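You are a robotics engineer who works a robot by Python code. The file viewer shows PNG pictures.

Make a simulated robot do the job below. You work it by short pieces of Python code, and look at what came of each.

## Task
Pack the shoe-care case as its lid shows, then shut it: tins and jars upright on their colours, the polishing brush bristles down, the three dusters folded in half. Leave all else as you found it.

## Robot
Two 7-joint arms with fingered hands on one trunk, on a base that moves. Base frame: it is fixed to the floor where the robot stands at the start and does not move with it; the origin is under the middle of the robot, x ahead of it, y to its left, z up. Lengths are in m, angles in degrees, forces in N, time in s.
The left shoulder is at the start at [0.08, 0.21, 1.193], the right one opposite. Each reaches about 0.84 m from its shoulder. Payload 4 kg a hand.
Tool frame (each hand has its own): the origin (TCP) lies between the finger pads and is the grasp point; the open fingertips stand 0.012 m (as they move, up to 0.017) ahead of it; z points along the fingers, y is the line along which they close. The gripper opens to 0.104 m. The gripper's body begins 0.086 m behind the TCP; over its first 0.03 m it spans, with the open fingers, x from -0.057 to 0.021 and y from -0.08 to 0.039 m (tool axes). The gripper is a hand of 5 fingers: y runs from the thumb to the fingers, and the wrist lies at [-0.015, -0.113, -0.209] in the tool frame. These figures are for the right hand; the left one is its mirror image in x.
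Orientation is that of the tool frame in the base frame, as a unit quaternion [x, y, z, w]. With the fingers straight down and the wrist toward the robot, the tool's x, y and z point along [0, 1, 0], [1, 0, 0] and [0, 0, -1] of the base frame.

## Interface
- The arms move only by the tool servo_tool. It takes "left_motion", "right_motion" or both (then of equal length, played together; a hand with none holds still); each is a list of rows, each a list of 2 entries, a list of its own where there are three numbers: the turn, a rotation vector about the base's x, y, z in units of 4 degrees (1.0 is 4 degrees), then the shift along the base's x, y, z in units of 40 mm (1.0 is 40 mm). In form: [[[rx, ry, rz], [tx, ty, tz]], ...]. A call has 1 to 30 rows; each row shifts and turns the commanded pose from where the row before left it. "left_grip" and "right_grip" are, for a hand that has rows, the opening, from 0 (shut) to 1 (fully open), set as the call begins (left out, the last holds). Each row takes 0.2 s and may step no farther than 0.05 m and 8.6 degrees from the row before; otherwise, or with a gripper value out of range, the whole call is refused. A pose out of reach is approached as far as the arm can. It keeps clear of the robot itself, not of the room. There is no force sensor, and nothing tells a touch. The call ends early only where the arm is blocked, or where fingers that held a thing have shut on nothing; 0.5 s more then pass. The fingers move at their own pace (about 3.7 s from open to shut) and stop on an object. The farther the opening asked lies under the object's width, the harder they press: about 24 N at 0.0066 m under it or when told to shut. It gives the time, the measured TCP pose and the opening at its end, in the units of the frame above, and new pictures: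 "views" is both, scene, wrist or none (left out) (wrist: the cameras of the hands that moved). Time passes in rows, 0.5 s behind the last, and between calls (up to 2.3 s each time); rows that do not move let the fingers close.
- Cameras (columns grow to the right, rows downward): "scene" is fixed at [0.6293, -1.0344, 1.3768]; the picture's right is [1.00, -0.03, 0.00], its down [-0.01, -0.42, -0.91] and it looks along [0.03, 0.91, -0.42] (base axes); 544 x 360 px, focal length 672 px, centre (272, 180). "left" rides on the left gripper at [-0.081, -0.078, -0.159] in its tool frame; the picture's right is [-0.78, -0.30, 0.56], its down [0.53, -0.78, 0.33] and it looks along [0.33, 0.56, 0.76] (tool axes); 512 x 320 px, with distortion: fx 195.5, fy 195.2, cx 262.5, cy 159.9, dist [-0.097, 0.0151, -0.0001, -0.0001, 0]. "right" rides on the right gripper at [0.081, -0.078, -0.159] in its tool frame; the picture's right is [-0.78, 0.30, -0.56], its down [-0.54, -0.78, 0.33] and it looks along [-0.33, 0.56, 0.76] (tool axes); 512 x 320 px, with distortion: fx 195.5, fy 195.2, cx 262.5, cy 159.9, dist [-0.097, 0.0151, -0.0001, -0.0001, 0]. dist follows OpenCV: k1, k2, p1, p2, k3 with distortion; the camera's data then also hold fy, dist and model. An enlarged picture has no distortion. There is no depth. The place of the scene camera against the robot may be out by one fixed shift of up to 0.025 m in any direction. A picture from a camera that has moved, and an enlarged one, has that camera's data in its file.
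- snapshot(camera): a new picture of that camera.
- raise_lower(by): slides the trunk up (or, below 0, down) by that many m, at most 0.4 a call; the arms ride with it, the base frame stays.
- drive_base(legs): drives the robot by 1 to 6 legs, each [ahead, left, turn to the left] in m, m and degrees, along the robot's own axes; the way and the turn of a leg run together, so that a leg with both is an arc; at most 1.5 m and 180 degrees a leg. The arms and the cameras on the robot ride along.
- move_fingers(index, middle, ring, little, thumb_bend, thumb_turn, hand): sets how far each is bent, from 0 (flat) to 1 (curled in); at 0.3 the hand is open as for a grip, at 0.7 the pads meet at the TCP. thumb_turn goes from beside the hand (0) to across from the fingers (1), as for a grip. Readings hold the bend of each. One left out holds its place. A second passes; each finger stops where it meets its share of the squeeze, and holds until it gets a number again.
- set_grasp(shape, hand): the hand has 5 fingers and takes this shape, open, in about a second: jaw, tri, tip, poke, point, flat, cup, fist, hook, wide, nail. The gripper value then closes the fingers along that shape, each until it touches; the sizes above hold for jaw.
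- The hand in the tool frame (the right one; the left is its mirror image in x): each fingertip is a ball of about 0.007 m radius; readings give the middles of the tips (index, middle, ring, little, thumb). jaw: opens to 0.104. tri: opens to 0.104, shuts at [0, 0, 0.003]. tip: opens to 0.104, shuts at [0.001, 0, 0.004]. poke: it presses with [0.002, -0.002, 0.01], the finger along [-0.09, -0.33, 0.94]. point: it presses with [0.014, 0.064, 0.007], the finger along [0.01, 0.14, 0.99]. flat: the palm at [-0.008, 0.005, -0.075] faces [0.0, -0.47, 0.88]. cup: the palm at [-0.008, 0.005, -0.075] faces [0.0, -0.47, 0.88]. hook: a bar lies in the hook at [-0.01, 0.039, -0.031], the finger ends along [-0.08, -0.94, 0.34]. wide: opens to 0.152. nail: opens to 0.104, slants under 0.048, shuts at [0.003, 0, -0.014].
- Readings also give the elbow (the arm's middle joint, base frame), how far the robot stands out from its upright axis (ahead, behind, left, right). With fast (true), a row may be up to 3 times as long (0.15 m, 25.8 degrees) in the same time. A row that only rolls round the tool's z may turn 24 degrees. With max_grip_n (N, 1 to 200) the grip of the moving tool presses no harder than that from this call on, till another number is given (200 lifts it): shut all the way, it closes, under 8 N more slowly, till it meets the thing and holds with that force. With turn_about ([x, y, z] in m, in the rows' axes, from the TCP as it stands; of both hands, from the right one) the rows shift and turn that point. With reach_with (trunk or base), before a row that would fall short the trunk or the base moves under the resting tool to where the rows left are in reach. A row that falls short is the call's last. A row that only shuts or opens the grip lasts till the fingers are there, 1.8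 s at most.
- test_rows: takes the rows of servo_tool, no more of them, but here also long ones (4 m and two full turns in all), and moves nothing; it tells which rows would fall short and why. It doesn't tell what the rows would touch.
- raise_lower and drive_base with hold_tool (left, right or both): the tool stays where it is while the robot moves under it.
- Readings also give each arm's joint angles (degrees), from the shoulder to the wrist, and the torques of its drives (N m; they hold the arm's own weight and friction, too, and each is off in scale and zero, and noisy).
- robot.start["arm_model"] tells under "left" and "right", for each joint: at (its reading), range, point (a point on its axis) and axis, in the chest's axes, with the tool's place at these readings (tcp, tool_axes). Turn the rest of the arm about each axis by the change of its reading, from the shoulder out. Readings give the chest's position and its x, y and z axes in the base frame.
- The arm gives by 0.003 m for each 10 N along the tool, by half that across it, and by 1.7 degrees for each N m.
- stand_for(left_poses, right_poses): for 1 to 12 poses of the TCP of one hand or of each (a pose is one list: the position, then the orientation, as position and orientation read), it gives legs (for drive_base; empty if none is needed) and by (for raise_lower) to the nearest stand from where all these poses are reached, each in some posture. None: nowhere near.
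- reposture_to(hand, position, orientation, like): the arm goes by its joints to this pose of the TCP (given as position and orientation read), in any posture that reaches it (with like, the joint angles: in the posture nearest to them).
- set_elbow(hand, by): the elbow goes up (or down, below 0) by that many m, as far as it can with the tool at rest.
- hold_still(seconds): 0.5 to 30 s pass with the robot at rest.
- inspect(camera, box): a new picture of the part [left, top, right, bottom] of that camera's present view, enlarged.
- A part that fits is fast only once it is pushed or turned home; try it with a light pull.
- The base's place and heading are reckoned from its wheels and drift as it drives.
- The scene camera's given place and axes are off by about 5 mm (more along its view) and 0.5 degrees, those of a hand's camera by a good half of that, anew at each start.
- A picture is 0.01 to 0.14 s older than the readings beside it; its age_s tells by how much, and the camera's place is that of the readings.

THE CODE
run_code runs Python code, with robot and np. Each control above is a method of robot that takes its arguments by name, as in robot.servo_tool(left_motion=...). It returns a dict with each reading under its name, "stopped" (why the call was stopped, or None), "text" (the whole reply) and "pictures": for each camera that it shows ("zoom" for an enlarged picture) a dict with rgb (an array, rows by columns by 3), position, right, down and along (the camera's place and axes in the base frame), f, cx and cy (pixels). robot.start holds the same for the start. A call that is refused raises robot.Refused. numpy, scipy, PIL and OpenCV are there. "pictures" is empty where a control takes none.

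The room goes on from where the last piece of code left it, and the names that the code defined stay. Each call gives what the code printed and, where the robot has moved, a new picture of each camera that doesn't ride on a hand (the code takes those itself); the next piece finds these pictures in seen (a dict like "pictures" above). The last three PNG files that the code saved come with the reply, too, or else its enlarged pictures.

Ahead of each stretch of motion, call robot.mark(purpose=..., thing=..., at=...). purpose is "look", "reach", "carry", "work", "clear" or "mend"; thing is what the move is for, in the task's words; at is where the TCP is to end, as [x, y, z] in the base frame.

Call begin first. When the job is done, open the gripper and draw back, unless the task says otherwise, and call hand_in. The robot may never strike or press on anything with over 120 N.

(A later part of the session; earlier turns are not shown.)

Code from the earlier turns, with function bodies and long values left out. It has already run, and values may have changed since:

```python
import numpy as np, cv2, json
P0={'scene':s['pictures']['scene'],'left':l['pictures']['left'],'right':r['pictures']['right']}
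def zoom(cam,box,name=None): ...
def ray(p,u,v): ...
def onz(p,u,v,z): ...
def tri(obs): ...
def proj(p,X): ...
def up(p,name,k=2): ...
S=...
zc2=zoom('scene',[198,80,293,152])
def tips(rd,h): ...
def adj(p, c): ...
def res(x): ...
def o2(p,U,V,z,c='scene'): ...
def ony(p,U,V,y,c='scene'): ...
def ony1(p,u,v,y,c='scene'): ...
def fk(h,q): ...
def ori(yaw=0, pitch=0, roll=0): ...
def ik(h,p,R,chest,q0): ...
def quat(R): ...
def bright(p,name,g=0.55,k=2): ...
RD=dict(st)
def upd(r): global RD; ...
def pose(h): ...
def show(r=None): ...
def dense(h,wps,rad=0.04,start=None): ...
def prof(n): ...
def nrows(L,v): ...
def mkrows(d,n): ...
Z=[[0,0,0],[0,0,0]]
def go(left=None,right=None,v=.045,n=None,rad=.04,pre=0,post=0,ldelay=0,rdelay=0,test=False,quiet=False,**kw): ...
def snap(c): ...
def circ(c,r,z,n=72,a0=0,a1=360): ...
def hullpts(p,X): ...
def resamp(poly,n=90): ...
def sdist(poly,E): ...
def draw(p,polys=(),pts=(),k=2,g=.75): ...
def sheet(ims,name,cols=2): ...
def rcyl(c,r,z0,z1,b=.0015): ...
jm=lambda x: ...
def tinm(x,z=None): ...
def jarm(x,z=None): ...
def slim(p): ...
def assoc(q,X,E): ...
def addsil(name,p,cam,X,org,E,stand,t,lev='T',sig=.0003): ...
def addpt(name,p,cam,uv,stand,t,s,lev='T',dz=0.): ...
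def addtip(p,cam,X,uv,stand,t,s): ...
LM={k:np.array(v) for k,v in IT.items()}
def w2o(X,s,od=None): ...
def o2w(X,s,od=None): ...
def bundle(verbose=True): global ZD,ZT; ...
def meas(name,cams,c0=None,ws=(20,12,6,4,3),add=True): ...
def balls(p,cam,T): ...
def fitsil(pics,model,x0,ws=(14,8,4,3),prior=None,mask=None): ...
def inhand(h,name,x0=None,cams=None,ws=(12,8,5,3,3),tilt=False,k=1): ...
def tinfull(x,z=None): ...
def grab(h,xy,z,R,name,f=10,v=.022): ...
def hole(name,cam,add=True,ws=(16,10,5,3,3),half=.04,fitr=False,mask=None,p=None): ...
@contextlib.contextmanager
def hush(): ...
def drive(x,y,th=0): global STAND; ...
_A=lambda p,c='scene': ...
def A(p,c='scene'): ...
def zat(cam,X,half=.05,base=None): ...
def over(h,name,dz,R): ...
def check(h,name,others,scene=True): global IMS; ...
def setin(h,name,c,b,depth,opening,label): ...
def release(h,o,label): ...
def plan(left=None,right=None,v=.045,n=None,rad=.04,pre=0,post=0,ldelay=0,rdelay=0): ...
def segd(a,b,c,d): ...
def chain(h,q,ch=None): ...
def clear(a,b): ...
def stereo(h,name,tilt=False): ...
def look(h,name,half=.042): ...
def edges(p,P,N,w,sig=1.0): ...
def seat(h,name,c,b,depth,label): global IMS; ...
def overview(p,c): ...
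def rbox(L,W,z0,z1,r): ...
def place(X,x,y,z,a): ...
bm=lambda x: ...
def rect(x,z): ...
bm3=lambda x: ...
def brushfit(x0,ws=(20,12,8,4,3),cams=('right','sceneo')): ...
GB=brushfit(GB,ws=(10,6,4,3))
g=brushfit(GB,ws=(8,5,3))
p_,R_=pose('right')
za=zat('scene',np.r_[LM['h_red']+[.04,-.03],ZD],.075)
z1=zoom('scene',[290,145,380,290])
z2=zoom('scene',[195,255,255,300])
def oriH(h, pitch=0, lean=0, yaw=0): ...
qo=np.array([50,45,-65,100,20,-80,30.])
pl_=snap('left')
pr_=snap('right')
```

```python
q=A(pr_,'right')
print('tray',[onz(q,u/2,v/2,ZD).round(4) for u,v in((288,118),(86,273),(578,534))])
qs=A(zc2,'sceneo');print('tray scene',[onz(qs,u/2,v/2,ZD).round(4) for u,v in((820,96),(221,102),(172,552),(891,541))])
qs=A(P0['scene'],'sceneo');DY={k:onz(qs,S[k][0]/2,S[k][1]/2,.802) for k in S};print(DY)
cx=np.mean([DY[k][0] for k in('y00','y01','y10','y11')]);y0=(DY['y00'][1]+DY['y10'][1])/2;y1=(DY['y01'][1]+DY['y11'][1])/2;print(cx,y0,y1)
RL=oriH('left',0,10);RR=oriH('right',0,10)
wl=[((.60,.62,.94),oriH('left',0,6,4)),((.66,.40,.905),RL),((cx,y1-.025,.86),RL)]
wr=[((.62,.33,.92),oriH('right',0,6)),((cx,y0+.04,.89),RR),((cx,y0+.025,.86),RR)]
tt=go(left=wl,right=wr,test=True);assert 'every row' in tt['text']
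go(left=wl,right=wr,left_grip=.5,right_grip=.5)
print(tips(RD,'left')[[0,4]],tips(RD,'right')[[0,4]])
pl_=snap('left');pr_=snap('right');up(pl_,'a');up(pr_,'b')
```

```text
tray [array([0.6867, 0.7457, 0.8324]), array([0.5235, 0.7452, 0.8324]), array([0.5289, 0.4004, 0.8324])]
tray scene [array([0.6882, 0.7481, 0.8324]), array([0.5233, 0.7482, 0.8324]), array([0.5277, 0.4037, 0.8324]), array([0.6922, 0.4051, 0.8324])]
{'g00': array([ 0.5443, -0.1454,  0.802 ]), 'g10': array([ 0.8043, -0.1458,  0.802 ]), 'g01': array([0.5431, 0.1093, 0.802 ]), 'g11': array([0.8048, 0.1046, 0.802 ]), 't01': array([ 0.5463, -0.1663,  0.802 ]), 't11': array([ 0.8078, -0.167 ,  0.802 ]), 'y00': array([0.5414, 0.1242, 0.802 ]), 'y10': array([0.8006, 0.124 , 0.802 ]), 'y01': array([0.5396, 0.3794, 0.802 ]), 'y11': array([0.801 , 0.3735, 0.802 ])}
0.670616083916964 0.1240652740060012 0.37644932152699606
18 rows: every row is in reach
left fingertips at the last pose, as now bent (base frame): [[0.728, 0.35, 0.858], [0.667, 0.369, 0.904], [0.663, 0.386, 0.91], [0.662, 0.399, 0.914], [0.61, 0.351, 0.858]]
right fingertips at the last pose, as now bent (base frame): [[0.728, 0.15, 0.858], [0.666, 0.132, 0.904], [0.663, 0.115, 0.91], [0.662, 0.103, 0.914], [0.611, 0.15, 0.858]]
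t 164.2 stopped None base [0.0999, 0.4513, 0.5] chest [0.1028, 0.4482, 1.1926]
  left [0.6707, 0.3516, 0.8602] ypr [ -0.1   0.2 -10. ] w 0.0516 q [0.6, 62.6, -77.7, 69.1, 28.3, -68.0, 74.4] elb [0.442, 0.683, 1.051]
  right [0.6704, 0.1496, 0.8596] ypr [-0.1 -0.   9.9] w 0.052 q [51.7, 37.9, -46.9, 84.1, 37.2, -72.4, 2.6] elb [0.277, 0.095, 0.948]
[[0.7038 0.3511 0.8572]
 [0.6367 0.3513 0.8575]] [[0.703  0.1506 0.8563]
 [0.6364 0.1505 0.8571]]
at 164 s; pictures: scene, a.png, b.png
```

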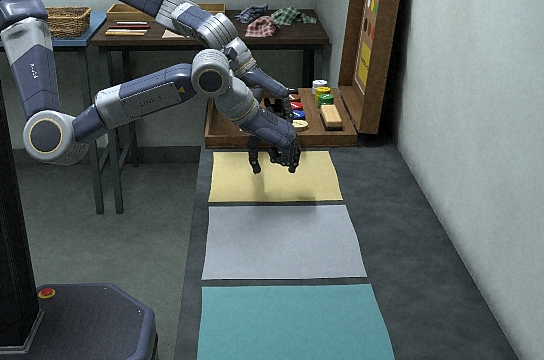

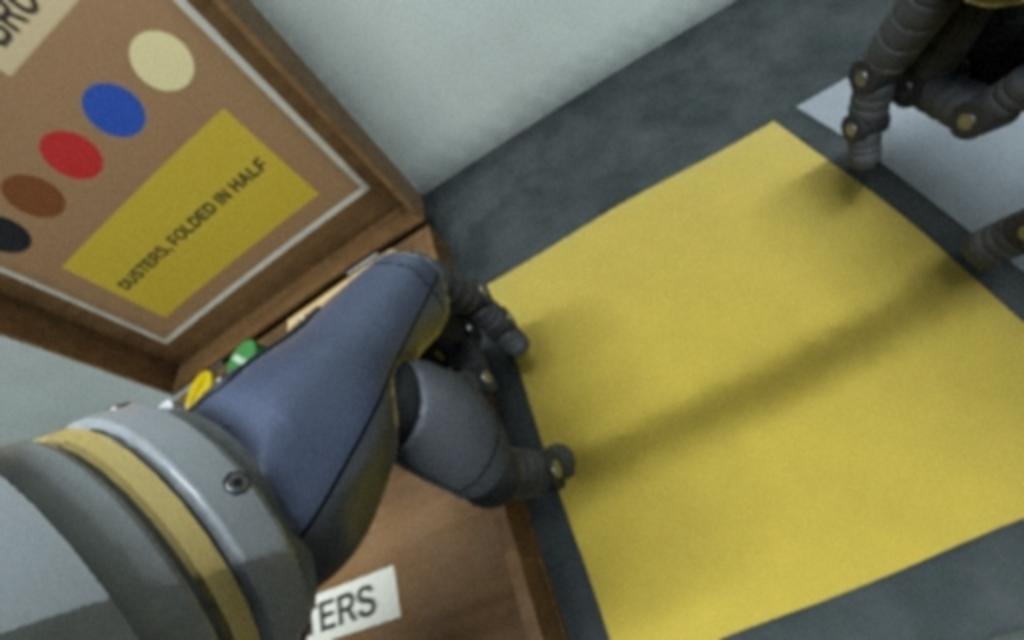

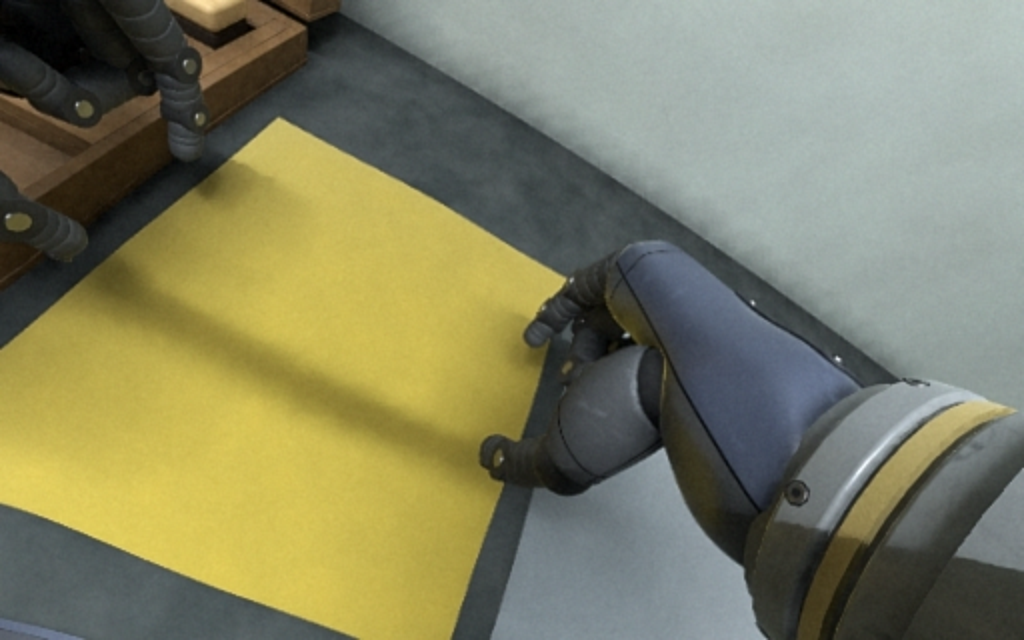

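```python
def ortho(p,cam,x0,x1,y0,y1,z,res=.0005):
    # picture: up = +x, left = +y
    xs=np.arange(x1,x0,-res)-res/2;ys=np.arange(y1,y0,-res)-res/2;X,Y=np.meshgrid(xs,ys,indexing='ij')
    W=np.c_[X.ravel(),Y.ravel(),np.full(X.size,z)];q=A(p,cam);uv=proj(q,W).astype(np.float32)
    d=W-q['position'];ok=(d@q['along'])/np.linalg.norm(d,axis=1)>.45;uv[~ok]=-10
    return cv2.remap(p['rgb'],uv[:,0].reshape(X.shape)-.5,uv[:,1].reshape(X.shape)-.5,cv2.INTER_CUBIC),xs,ys
def grid(im,xs,ys,step=.05):
    im=im.copy()
    for v in np.arange(np.ceil(xs.min()/step)*step,xs.max(),step):
        i=int(np.argmin(abs(xs-v)));im[i,::4]=(255,0,255);cv2.putText(im,'%.2f'%v,(2,i-2),0,.4,(255,255,255),1)
    for v in np.arange(np.ceil(ys.min()/step)*step,ys.max(),step):
        j=int(np.argmin(abs(ys-v)));im[::4,j]=(255,0,255);cv2.putText(im,'%.2f'%v,(j+2,12),0,.4,(255,255,255),1)
    return im
def cmask(im,col):
    h=cv2.cvtColor(im,cv2.COLOR_RGB2HSV).astype(int)
    if col=='yellow':return (h[...,0]>18)&(h[...,0]<36)&(h[...,1]>90)&(h[...,2]>70)
    if col=='teal':return (h[...,0]>78)&(h[...,0]<100)&(h[...,1]>70)&(h[...,2]>60)
def edges_of(im,xs,ys,m):
    out={}
    for y in np.linspace(ys.min()+.05,ys.max()-.05,5):
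        j=int(np.argmin(abs(ys-y)));i=np.where(m[:,j])[0]
        if len(i):out['y%.3f'%y]=(round(xs[i[-1]],4),round(xs[i[0]],4))
    for x in(.6,.64,.67,.70,.75):
        i=int(np.argmin(abs(xs-x)));j=np.where(m[i])[0]
        if len(j):out['x%.3f'%x]=(round(ys[j[-1]],4),round(ys[j[0]],4))
    return {k:tuple(map(float,v)) for k,v in out.items()}
ims=[]
for p,c in((pl_,'left'),(pr_,'right')):
    im,xs,ys=ortho(p,c,.51,.84,.09,.42,.802);ims.append(grid(im,xs,ys));print(c,edges_of(im,xs,ys,cmask(im,'yellow')))
sheet(ims,'a',2)
# corner triangulation
cs=[]
for X,cams in((DY['y11'],('right','sceneo')),(DY['y10'],('left','sceneo'))):
    for c in cams:p=zat(c,X,.02);cs.append(p)
sheet([draw(p,k=1) for p in cs],'b',2)
```

```text
left {'y0.140': (0.5933, 0.8013), 'y0.198': (0.5438, 0.8023), 'y0.255': (0.5428, 0.8058), 'y0.312': (0.5433, 0.8023), 'y0.370': (0.5558, 0.8013), 'x0.600': (0.1337, 0.3732), 'x0.640': (0.1247, 0.3597), 'x0.670': (0.1212, 0.3732), 'x0.700': (0.1207, 0.3722), 'x0.750': (0.1237, 0.3632)}
right {'y0.140': (0.5498, 0.8013), 'y0.198': (0.5433, 0.8018), 'y0.255': (0.5428, 0.8053), 'y0.312': (0.5433, 0.8013), 'y0.370': (0.5893, 0.8003), 'x0.600': (0.1232, 0.3732), 'x0.640': (0.1377, 0.3727), 'x0.670': (0.1207, 0.3727), 'x0.700': (0.1202, 0.3722), 'x0.750': (0.1382, 0.3717)}
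at 164 s; pictures: a.png, b.png
```

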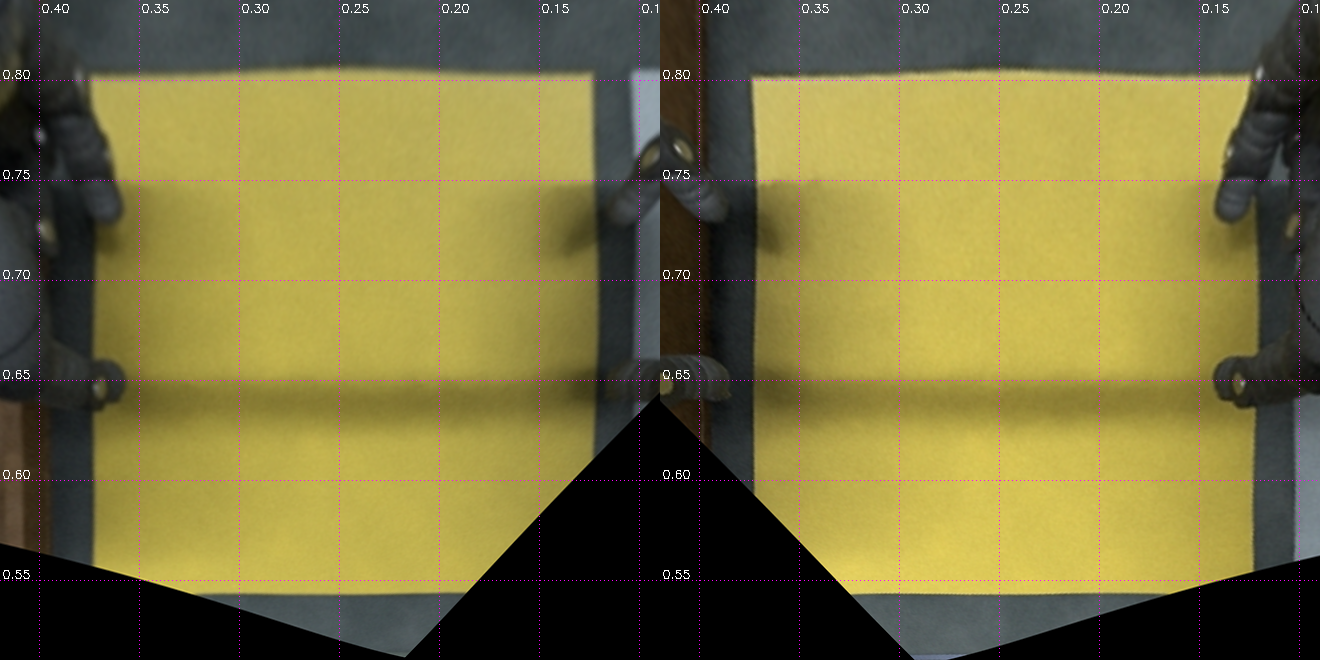

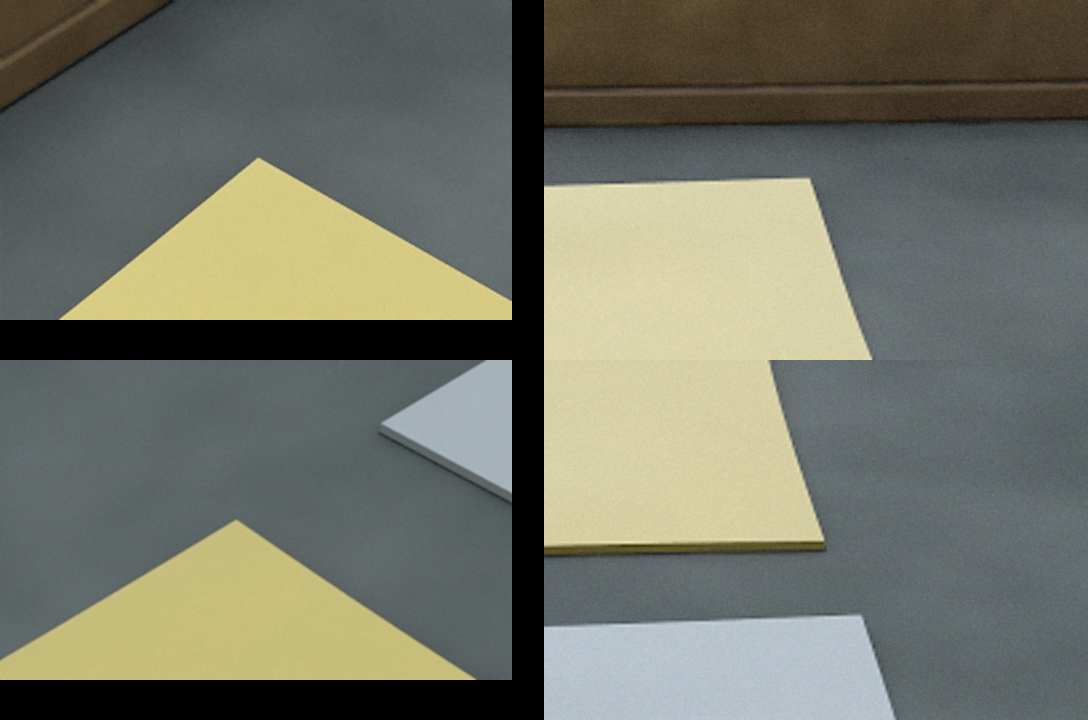

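```python
cx=.6730;zp=.8105
gl=np.array([cx,.340,zp]);gr=np.array([cx,.1535,zp])
T0={h:np.array(RD[h+'_joint torques']) for h in('left','right')}
robot.mark(purpose='reach',thing='yellow duster',at=gl.tolist())
go(left=[(gl+[0,0,.022],RL),(gl,RL)],right=[(gr+[0,0,.022],RR),(gr,RR)],v=.016)
for h in('left','right'):print(h,np.array(RD[h+'_joint torques'])-T0[h],tips(RD,h)[[0,4]].round(4).tolist())
sheet([draw(zat('sceneo',gr,.04),k=1),draw(zat('sceneo',gl,.04),k=1),draw(zat('left',gr,.04),k=1),draw(zat('right',gl,.04),k=1)],'a',2)
```

```text
t 165.9 stopped None base [0.0999, 0.4513, 0.5] chest [0.102, 0.4483, 1.1932]
  left [0.6729, 0.3408, 0.8122] ypr [ -0.1  -0.3 -10.1] w 0.0516 q [-3.1, 59.6, -79.2, 61.0, 26.2, -61.4, 75.8] elb [0.436, 0.667, 1.038]
  right [0.6728, 0.1531, 0.8122] ypr [ 0.2 -0.1 10. ] w 0.052 q [52.0, 34.5, -49.3, 78.8, 36.5, -64.8, -0.6] elb [0.267, 0.105, 0.939]
left [-0.49 -1.41 -0.93 -0.53  0.43 -0.26  0.04] [[0.706, 0.3403, 0.8088], [0.6389, 0.3405, 0.8098]]
right [-0.62 -1.18 -0.85 -0.89 -0.03 -0.32  0.02] [[0.7054, 0.1543, 0.8089], [0.6388, 0.1538, 0.8097]]
at 166 s; pictures: scene, a.png
```

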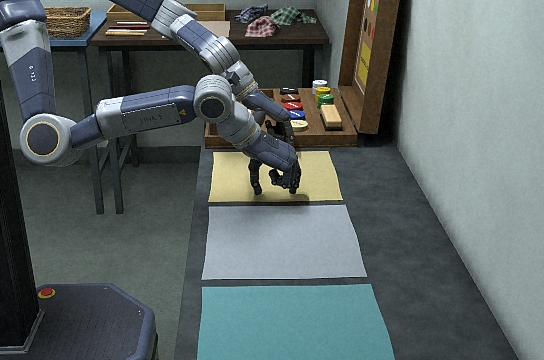

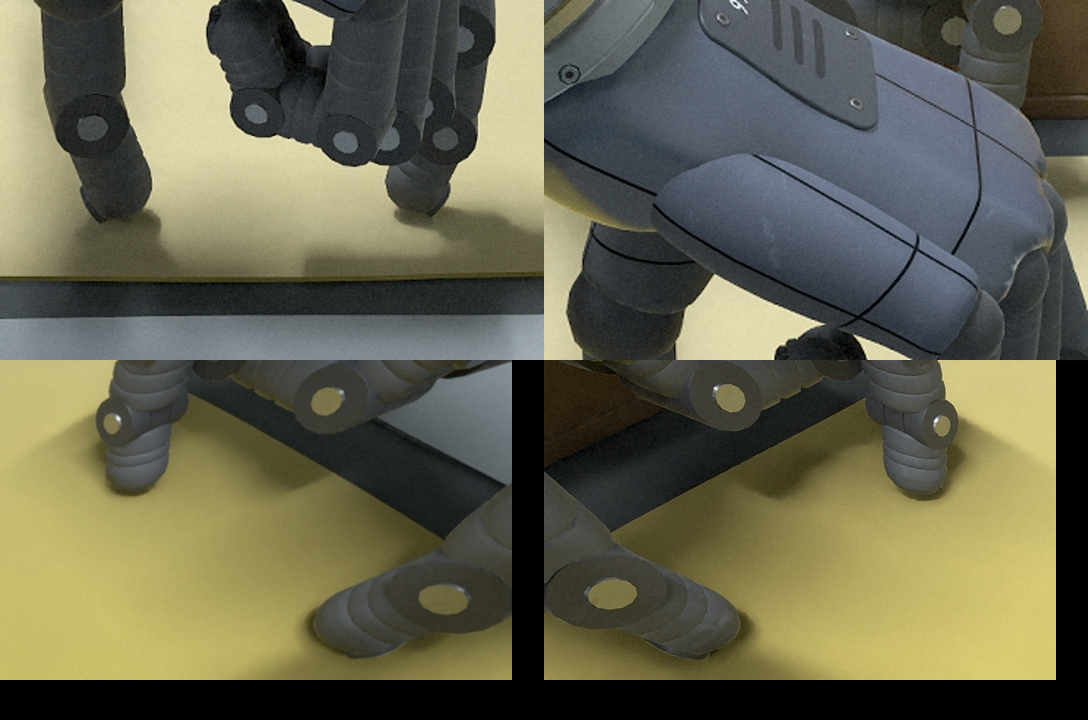

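```python
robot.mark(purpose='work',thing='yellow duster',at=gl.tolist())
upd(robot.servo_tool(left_motion=[Z]*10,right_motion=[Z]*10,left_grip=0,right_grip=0,max_grip_n=20));show()
for h in('left','right'):print(h,RD[h+'_fingertips'][0],RD[h+'_fingertips'][4])
def four(half=.05):
    gl_,gr_=pose('left')[0],pose('right')[0]
    sheet([draw(zat('sceneo',gr_,half),k=1),draw(zat('sceneo',(gl_+gr_)/2-[0,0,.04],.14),k=1),draw(zat('left',gr_,half),k=1),draw(zat('right',gl_,half),k=1),draw(snap('left'),k=1),draw(snap('right'),k=1)],'a',2)
four()
```

```text
t 170.2 stopped stopped in row 6 (left hand): the held thing left the tool; the commanded pose is now the measured one base [0.0999, 0.4513, 0.5] chest [0.1025, 0.4484, 1.1931]
  left [0.6736, 0.3408, 0.8117] ypr [-0.1 -0.2 -9.9] w 0.0 q [-3.1, 59.5, -79.3, 61.1, 25.8, -61.3, 76.1] elb [0.436, 0.667, 1.038]
  right [0.6726, 0.1544, 0.812] ypr [ 0.3 -0.1 10.1] w 0.0 q [51.9, 34.5, -49.3, 78.9, 36.5, -65.0, -0.4] elb [0.267, 0.105, 0.938]
left [-0.0022, 0.0012, 0.0024] [0.008, 0.002, 0.0002]
right [0.0031, -0.0055, 0.0002] [-0.0036, -0.0109, 0.0024]
at 172 s; pictures: scene, a.png
```

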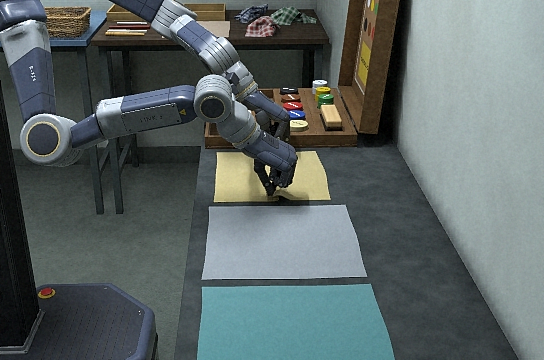

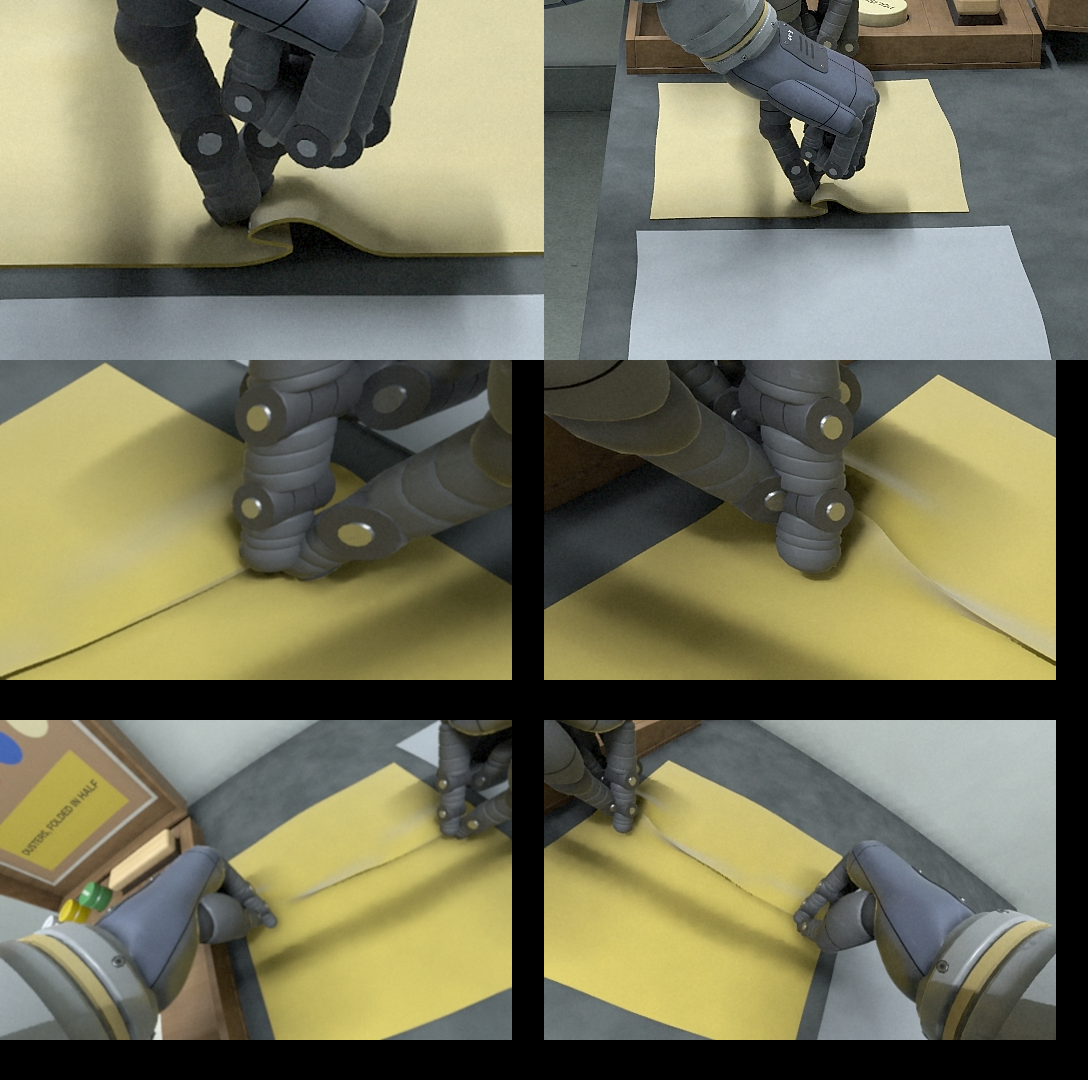

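```python
gl_,gr_=pose('left')[0],pose('right')[0]
print(RD['left_bend'],RD['right_bend'])
sheet([draw(zat('left',gr_,.022)),draw(zat('right',gl_,.022))],'a',1)
sheet([draw(zat('right',gr_,.025)),draw(zat('left',gl_,.025))],'b',1)
sheet([draw(zat('sceneo',gr_,.025))],'c',1)
```

```text
[0.71, 0.94, 0.95, 0.96, 0.7, 1.0] [0.73, 1.0, 1.0, 1.0, 0.67, 1.0]
at 177 s; pictures: a.png, b.png, c.png
```

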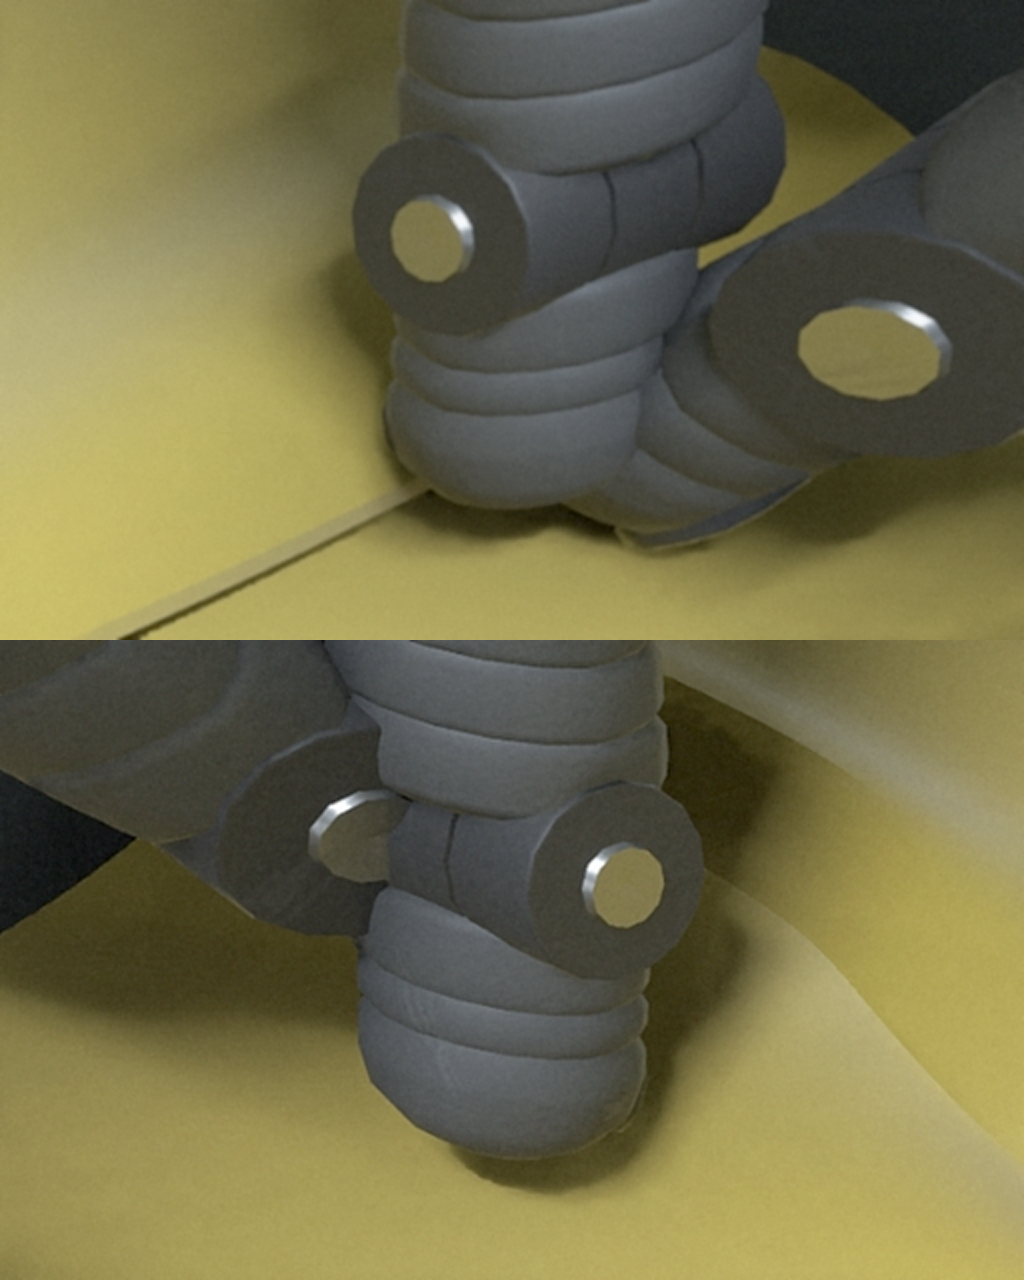

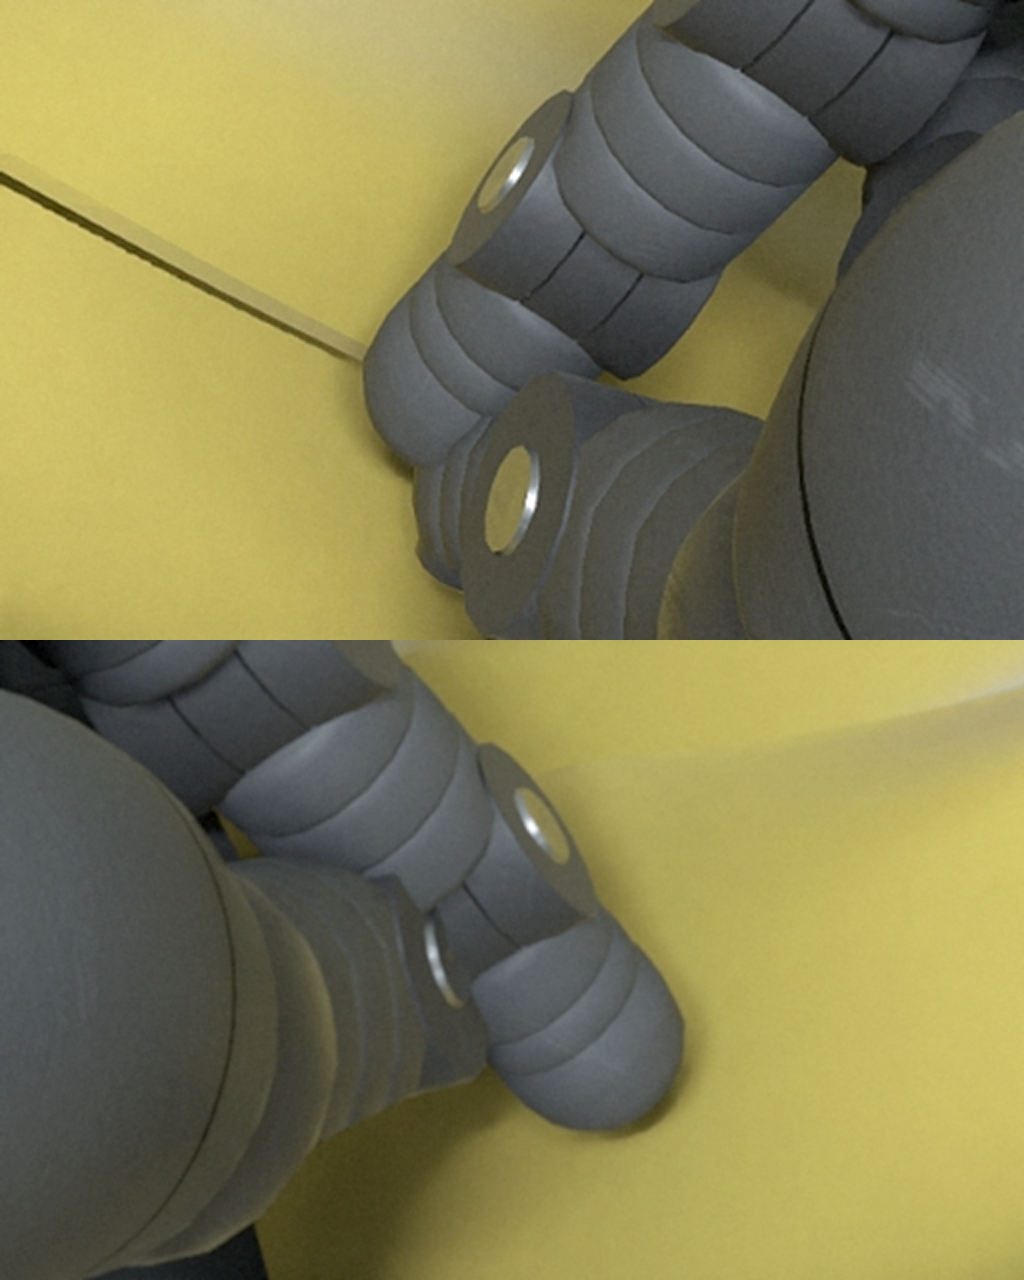

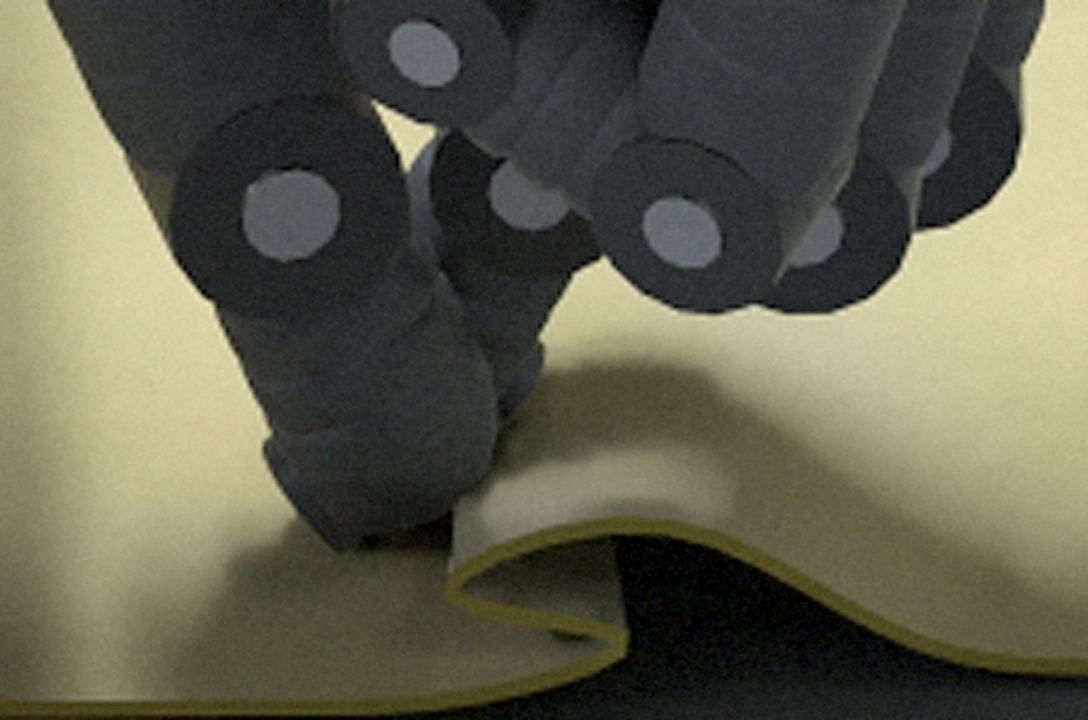

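```python
robot.mark(purpose='carry',thing='yellow duster',at=(gl_+[0,0,.025]).round(3).tolist())
go(left=[gl_+[0,0,.022]],right=[gr_+[0,0,.022]],v=.008)
for h in('left','right'):print(h,RD[h+'_fingertips'][0],RD[h+'_fingertips'][4])
four()
```

```text
t 178.1 stopped None base [0.0999, 0.4513, 0.5] chest [0.1028, 0.448, 1.193]
  left [0.6729, 0.3409, 0.8324] ypr [-0.1 -0.2 -9.9] w 0.0 q [-2.4, 60.9, -78.0, 63.7, 26.9, -64.3, 75.2] elb [0.439, 0.669, 1.043]
  right [0.6728, 0.1541, 0.8338] ypr [ 0.2 -0.1 10. ] w 0.0 q [51.7, 36.1, -48.5, 81.3, 36.8, -68.2, 1.2] elb [0.272, 0.101, 0.943]
left [-0.0027, -0.0023, 0.0016] [0.0061, -0.0006, 0.0028]
right [0.0046, -0.0101, -0.0034] [-0.0072, 0.0002, 0.0005]
at 179 s; pictures: scene, a.png
```

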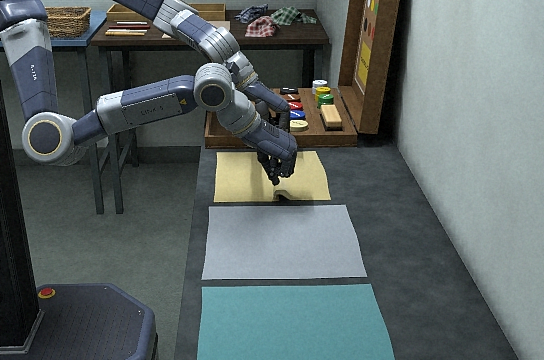

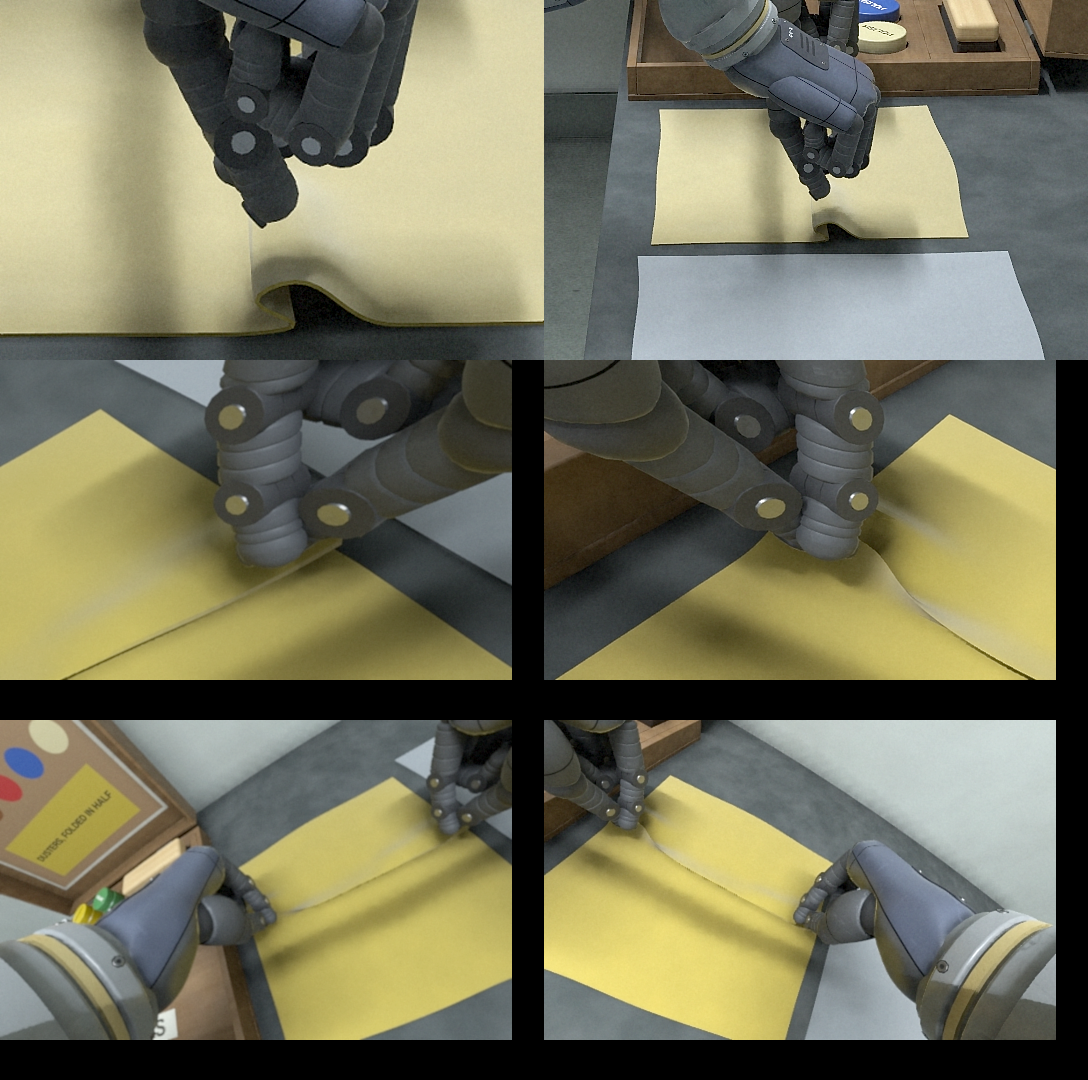

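```python
def topview(x0=.51,x1=.84,y0=.09,y1=.42,z=.802,col='yellow',name='a'):
    ims=[]
    for c in('left','right'):
        im,xs,ys=ortho(snap(c),c,x0,x1,y0,y1,z);ims.append(grid(im,xs,ys))
        if col:print(c,edges_of(im,xs,ys,cmask(im,col)))
    sheet(ims,name,2)
topview()
zs=zoom('scene',[205,140,345,215]);im,xs,ys=ortho(zs,'sceneo',.51,.84,.09,.42,.802);print(edges_of(im,xs,ys,cmask(im,'yellow')));sheet([grid(im,xs,ys),draw(zs,k=1)],'b',2)
```

```text
left {'y0.140': (0.6038, 0.7783), 'y0.198': (0.5523, 0.7798), 'y0.255': (0.5508, 0.7823), 'y0.312': (0.5518, 0.7773), 'y0.370': (0.5673, 0.6663), 'x0.600': (0.1442, 0.3707), 'x0.640': (0.1247, 0.3702), 'x0.670': (0.1357, 0.3572), 'x0.700': (0.1287, 0.3397), 'x0.750': (0.1272, 0.3527)}
right {'y0.140': (0.5598, 0.7783), 'y0.198': (0.5518, 0.7798), 'y0.255': (0.5503, 0.7818), 'y0.312': (0.5508, 0.7758), 'y0.370': (0.6053, 0.7713), 'x0.600': (0.1222, 0.3642), 'x0.640': (0.1227, 0.3702), 'x0.670': (0.1237, 0.3557), 'x0.700': (0.1532, 0.3447), 'x0.750': (0.1422, 0.3712)}
{'y0.140': (0.6278, 0.7163), 'x0.640': (0.1232, 0.2247), 'x0.700': (0.1302, 0.1462), 'x0.750': (0.1262, 0.1262)}
at 179 s; pictures: a.png, b.png
```

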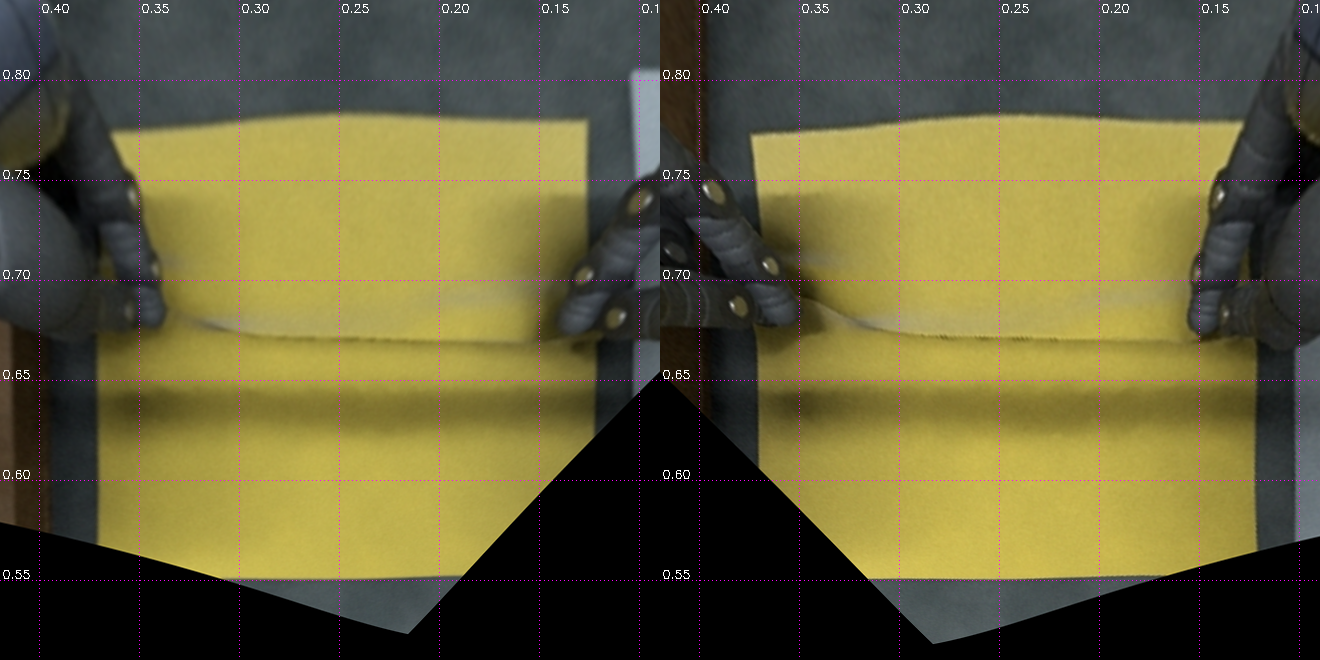

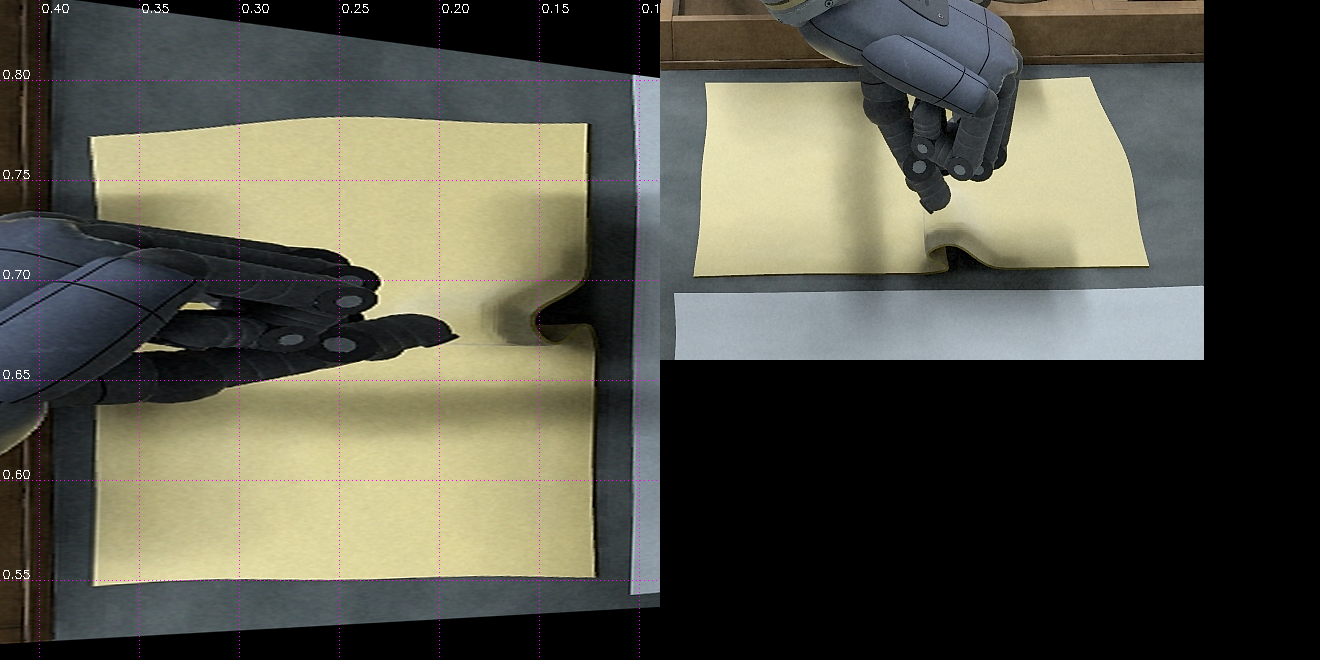

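```python
robot.mark(purpose='mend',thing='yellow duster',at=[.68,.345,.811])
upd(robot.set_grasp(shape='tri',hand='right'));upd(robot.set_grasp(shape='tri',hand='left'))
RL=oriH('left',1.5,5);RR=oriH('right',1.5,5)
gl=np.array([.680,.345,.8105]);gr=np.array([.678,.149,.8105])
w=dict(left=[(gl+[0,0,.014],RL),(gl,RL)],right=[(gr+[0,0,.014],RR),(gr,RR)])
tt=go(**w,test=True);assert 'every row' in tt['text']
go(**w,n=6,pre=2,left_grip=.62,right_grip=.62)
for h in('left','right'):print(h,tips(RD,h)[[0,1,4]].round(4).tolist())
four()
```

```text
1 rows: every row is in reach
left fingertips at the last pose, as now bent (base frame): [[0.738, 0.333, 0.81], [0.737, 0.353, 0.807], [0.671, 0.375, 0.864], [0.671, 0.387, 0.87], [0.621, 0.347, 0.808]]
right fingertips at the last pose, as now bent (base frame): [[0.737, 0.158, 0.81], [0.737, 0.14, 0.807], [0.67, 0.119, 0.863], [0.668, 0.108, 0.868], [0.619, 0.149, 0.808]]
t 183.4 stopped None base [0.0999, 0.4513, 0.5] chest [0.1015, 0.4485, 1.1934]
  left [0.6802, 0.3449, 0.8133] ypr [-0.2  1.6 -5.2] w 0.0656 q [-5.8, 60.7, -79.3, 58.4, 24.1, -63.9, 75.0] elb [0.439, 0.654, 1.043]
  right [0.6776, 0.1489, 0.8129] ypr [0.  1.6 4.9] w 0.0636 q [51.2, 33.9, -50.2, 80.2, 30.5, -63.5, 0.8] elb [0.267, 0.108, 0.937]
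left [[0.7193, 0.3363, 0.8113], [0.7192, 0.3537, 0.8096], [0.6396, 0.345, 0.8097]]
right [[0.7169, 0.1588, 0.8113], [0.718, 0.1405, 0.8096], [0.6374, 0.1497, 0.8089]]
at 183 s; pictures: scene, a.png
```

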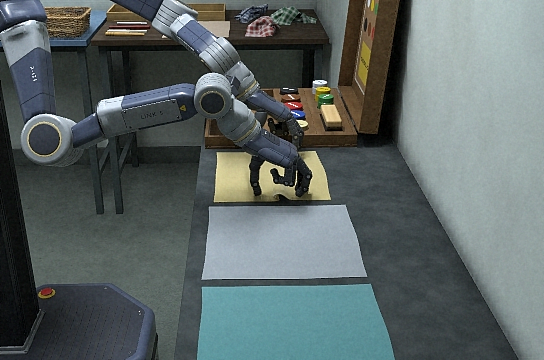

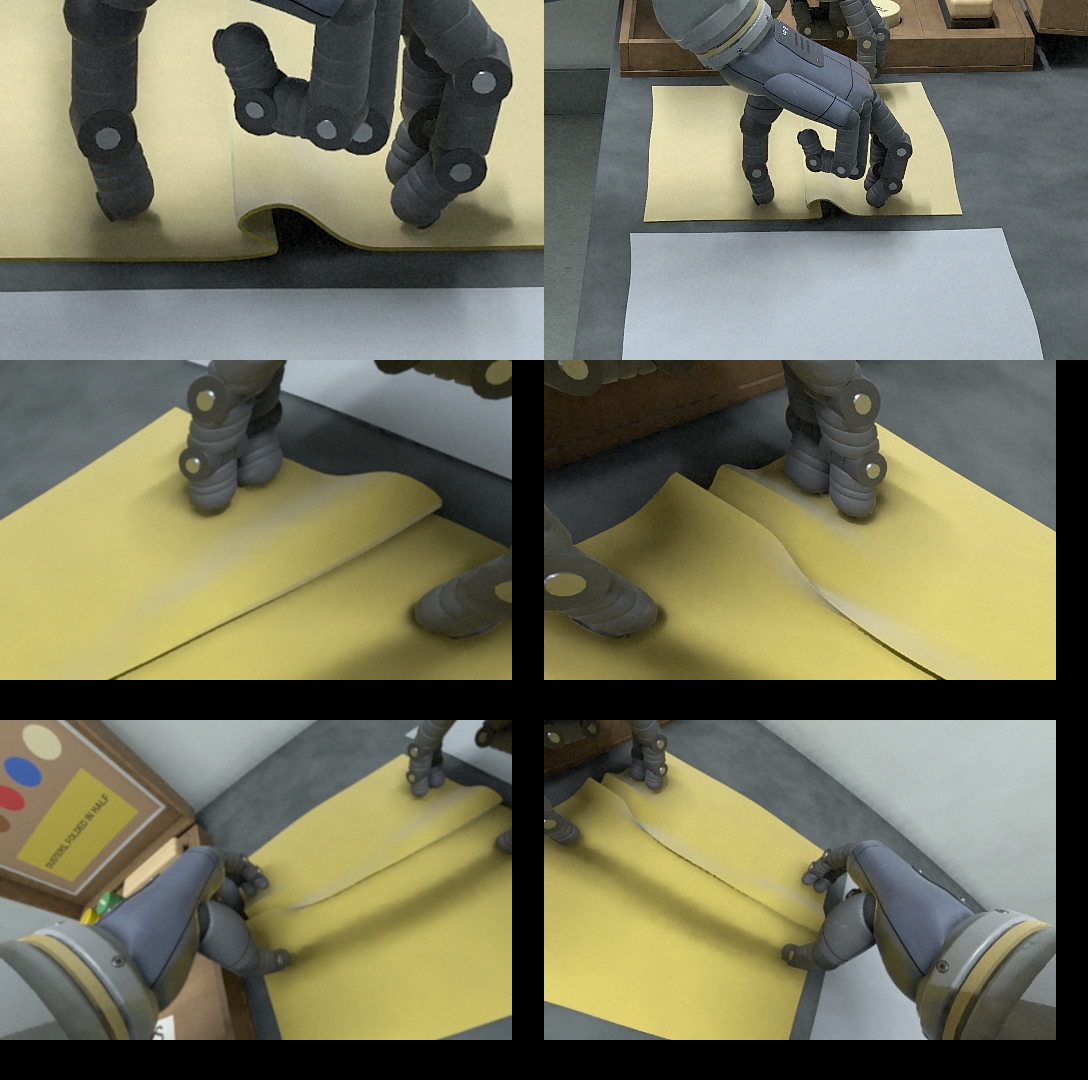

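```python
def rows(d,n):return [[[0,0,0],[float(x)/.04/n for x in d]]]*n
m=rows([.008,0,0],6)+[Z]
upd(robot.servo_tool(left_motion=m,right_motion=m,left_grip=1.0,right_grip=1.0));show()
for h in('left','right'):print(h,tips(RD,h)[[0,1,4]].round(4).tolist())
four(.06);topview(name='b')
```

```text
t 185.3 stopped None base [0.0999, 0.4513, 0.5] chest [0.1017, 0.448, 1.1932]
  left [0.6874, 0.3443, 0.8115] ypr [-0.1  1.5 -5.1] w 0.1024 q [-6.5, 61.1, -78.8, 56.3, 24.6, -62.8, 74.2] elb [0.44, 0.65, 1.045]
  right [0.6846, 0.1492, 0.8116] ypr [0.  1.6 4.9] w 0.098 q [49.9, 34.9, -49.9, 78.5, 30.7, -62.7, 1.2] elb [0.273, 0.107, 0.94]
left [[0.7453, 0.335, 0.8108], [0.7474, 0.3536, 0.809], [0.6283, 0.344, 0.8076]]
right [[0.7417, 0.1585, 0.811], [0.7425, 0.1404, 0.8089], [0.6248, 0.1491, 0.8077]]
left {'y0.140': (0.6518, 0.7833), 'y0.198': (0.5873, 0.7843), 'y0.255': (0.5553, 0.7858), 'y0.312': (0.5718, 0.7853), 'y0.370': (0.5863, 0.7583), 'x0.600': (0.1867, 0.3702), 'x0.640': (0.1607, 0.3247), 'x0.670': (0.1312, 0.3517), 'x0.700': (0.1247, 0.3627), 'x0.750': (0.1587, 0.3702)}
right {'y0.140': (0.5763, 0.7318), 'y0.198': (0.5613, 0.7838), 'y0.255': (0.5468, 0.7853), 'y0.312': (0.5938, 0.7848), 'y0.370': (0.6553, 0.7518), 'x0.600': (0.1237, 0.3177), 'x0.640': (0.1562, 0.3562), 'x0.670': (0.1282, 0.3717), 'x0.700': (0.1242, 0.3642), 'x0.750': (0.1607, 0.3692)}
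at 185 s; pictures: scene, a.png, b.png
```

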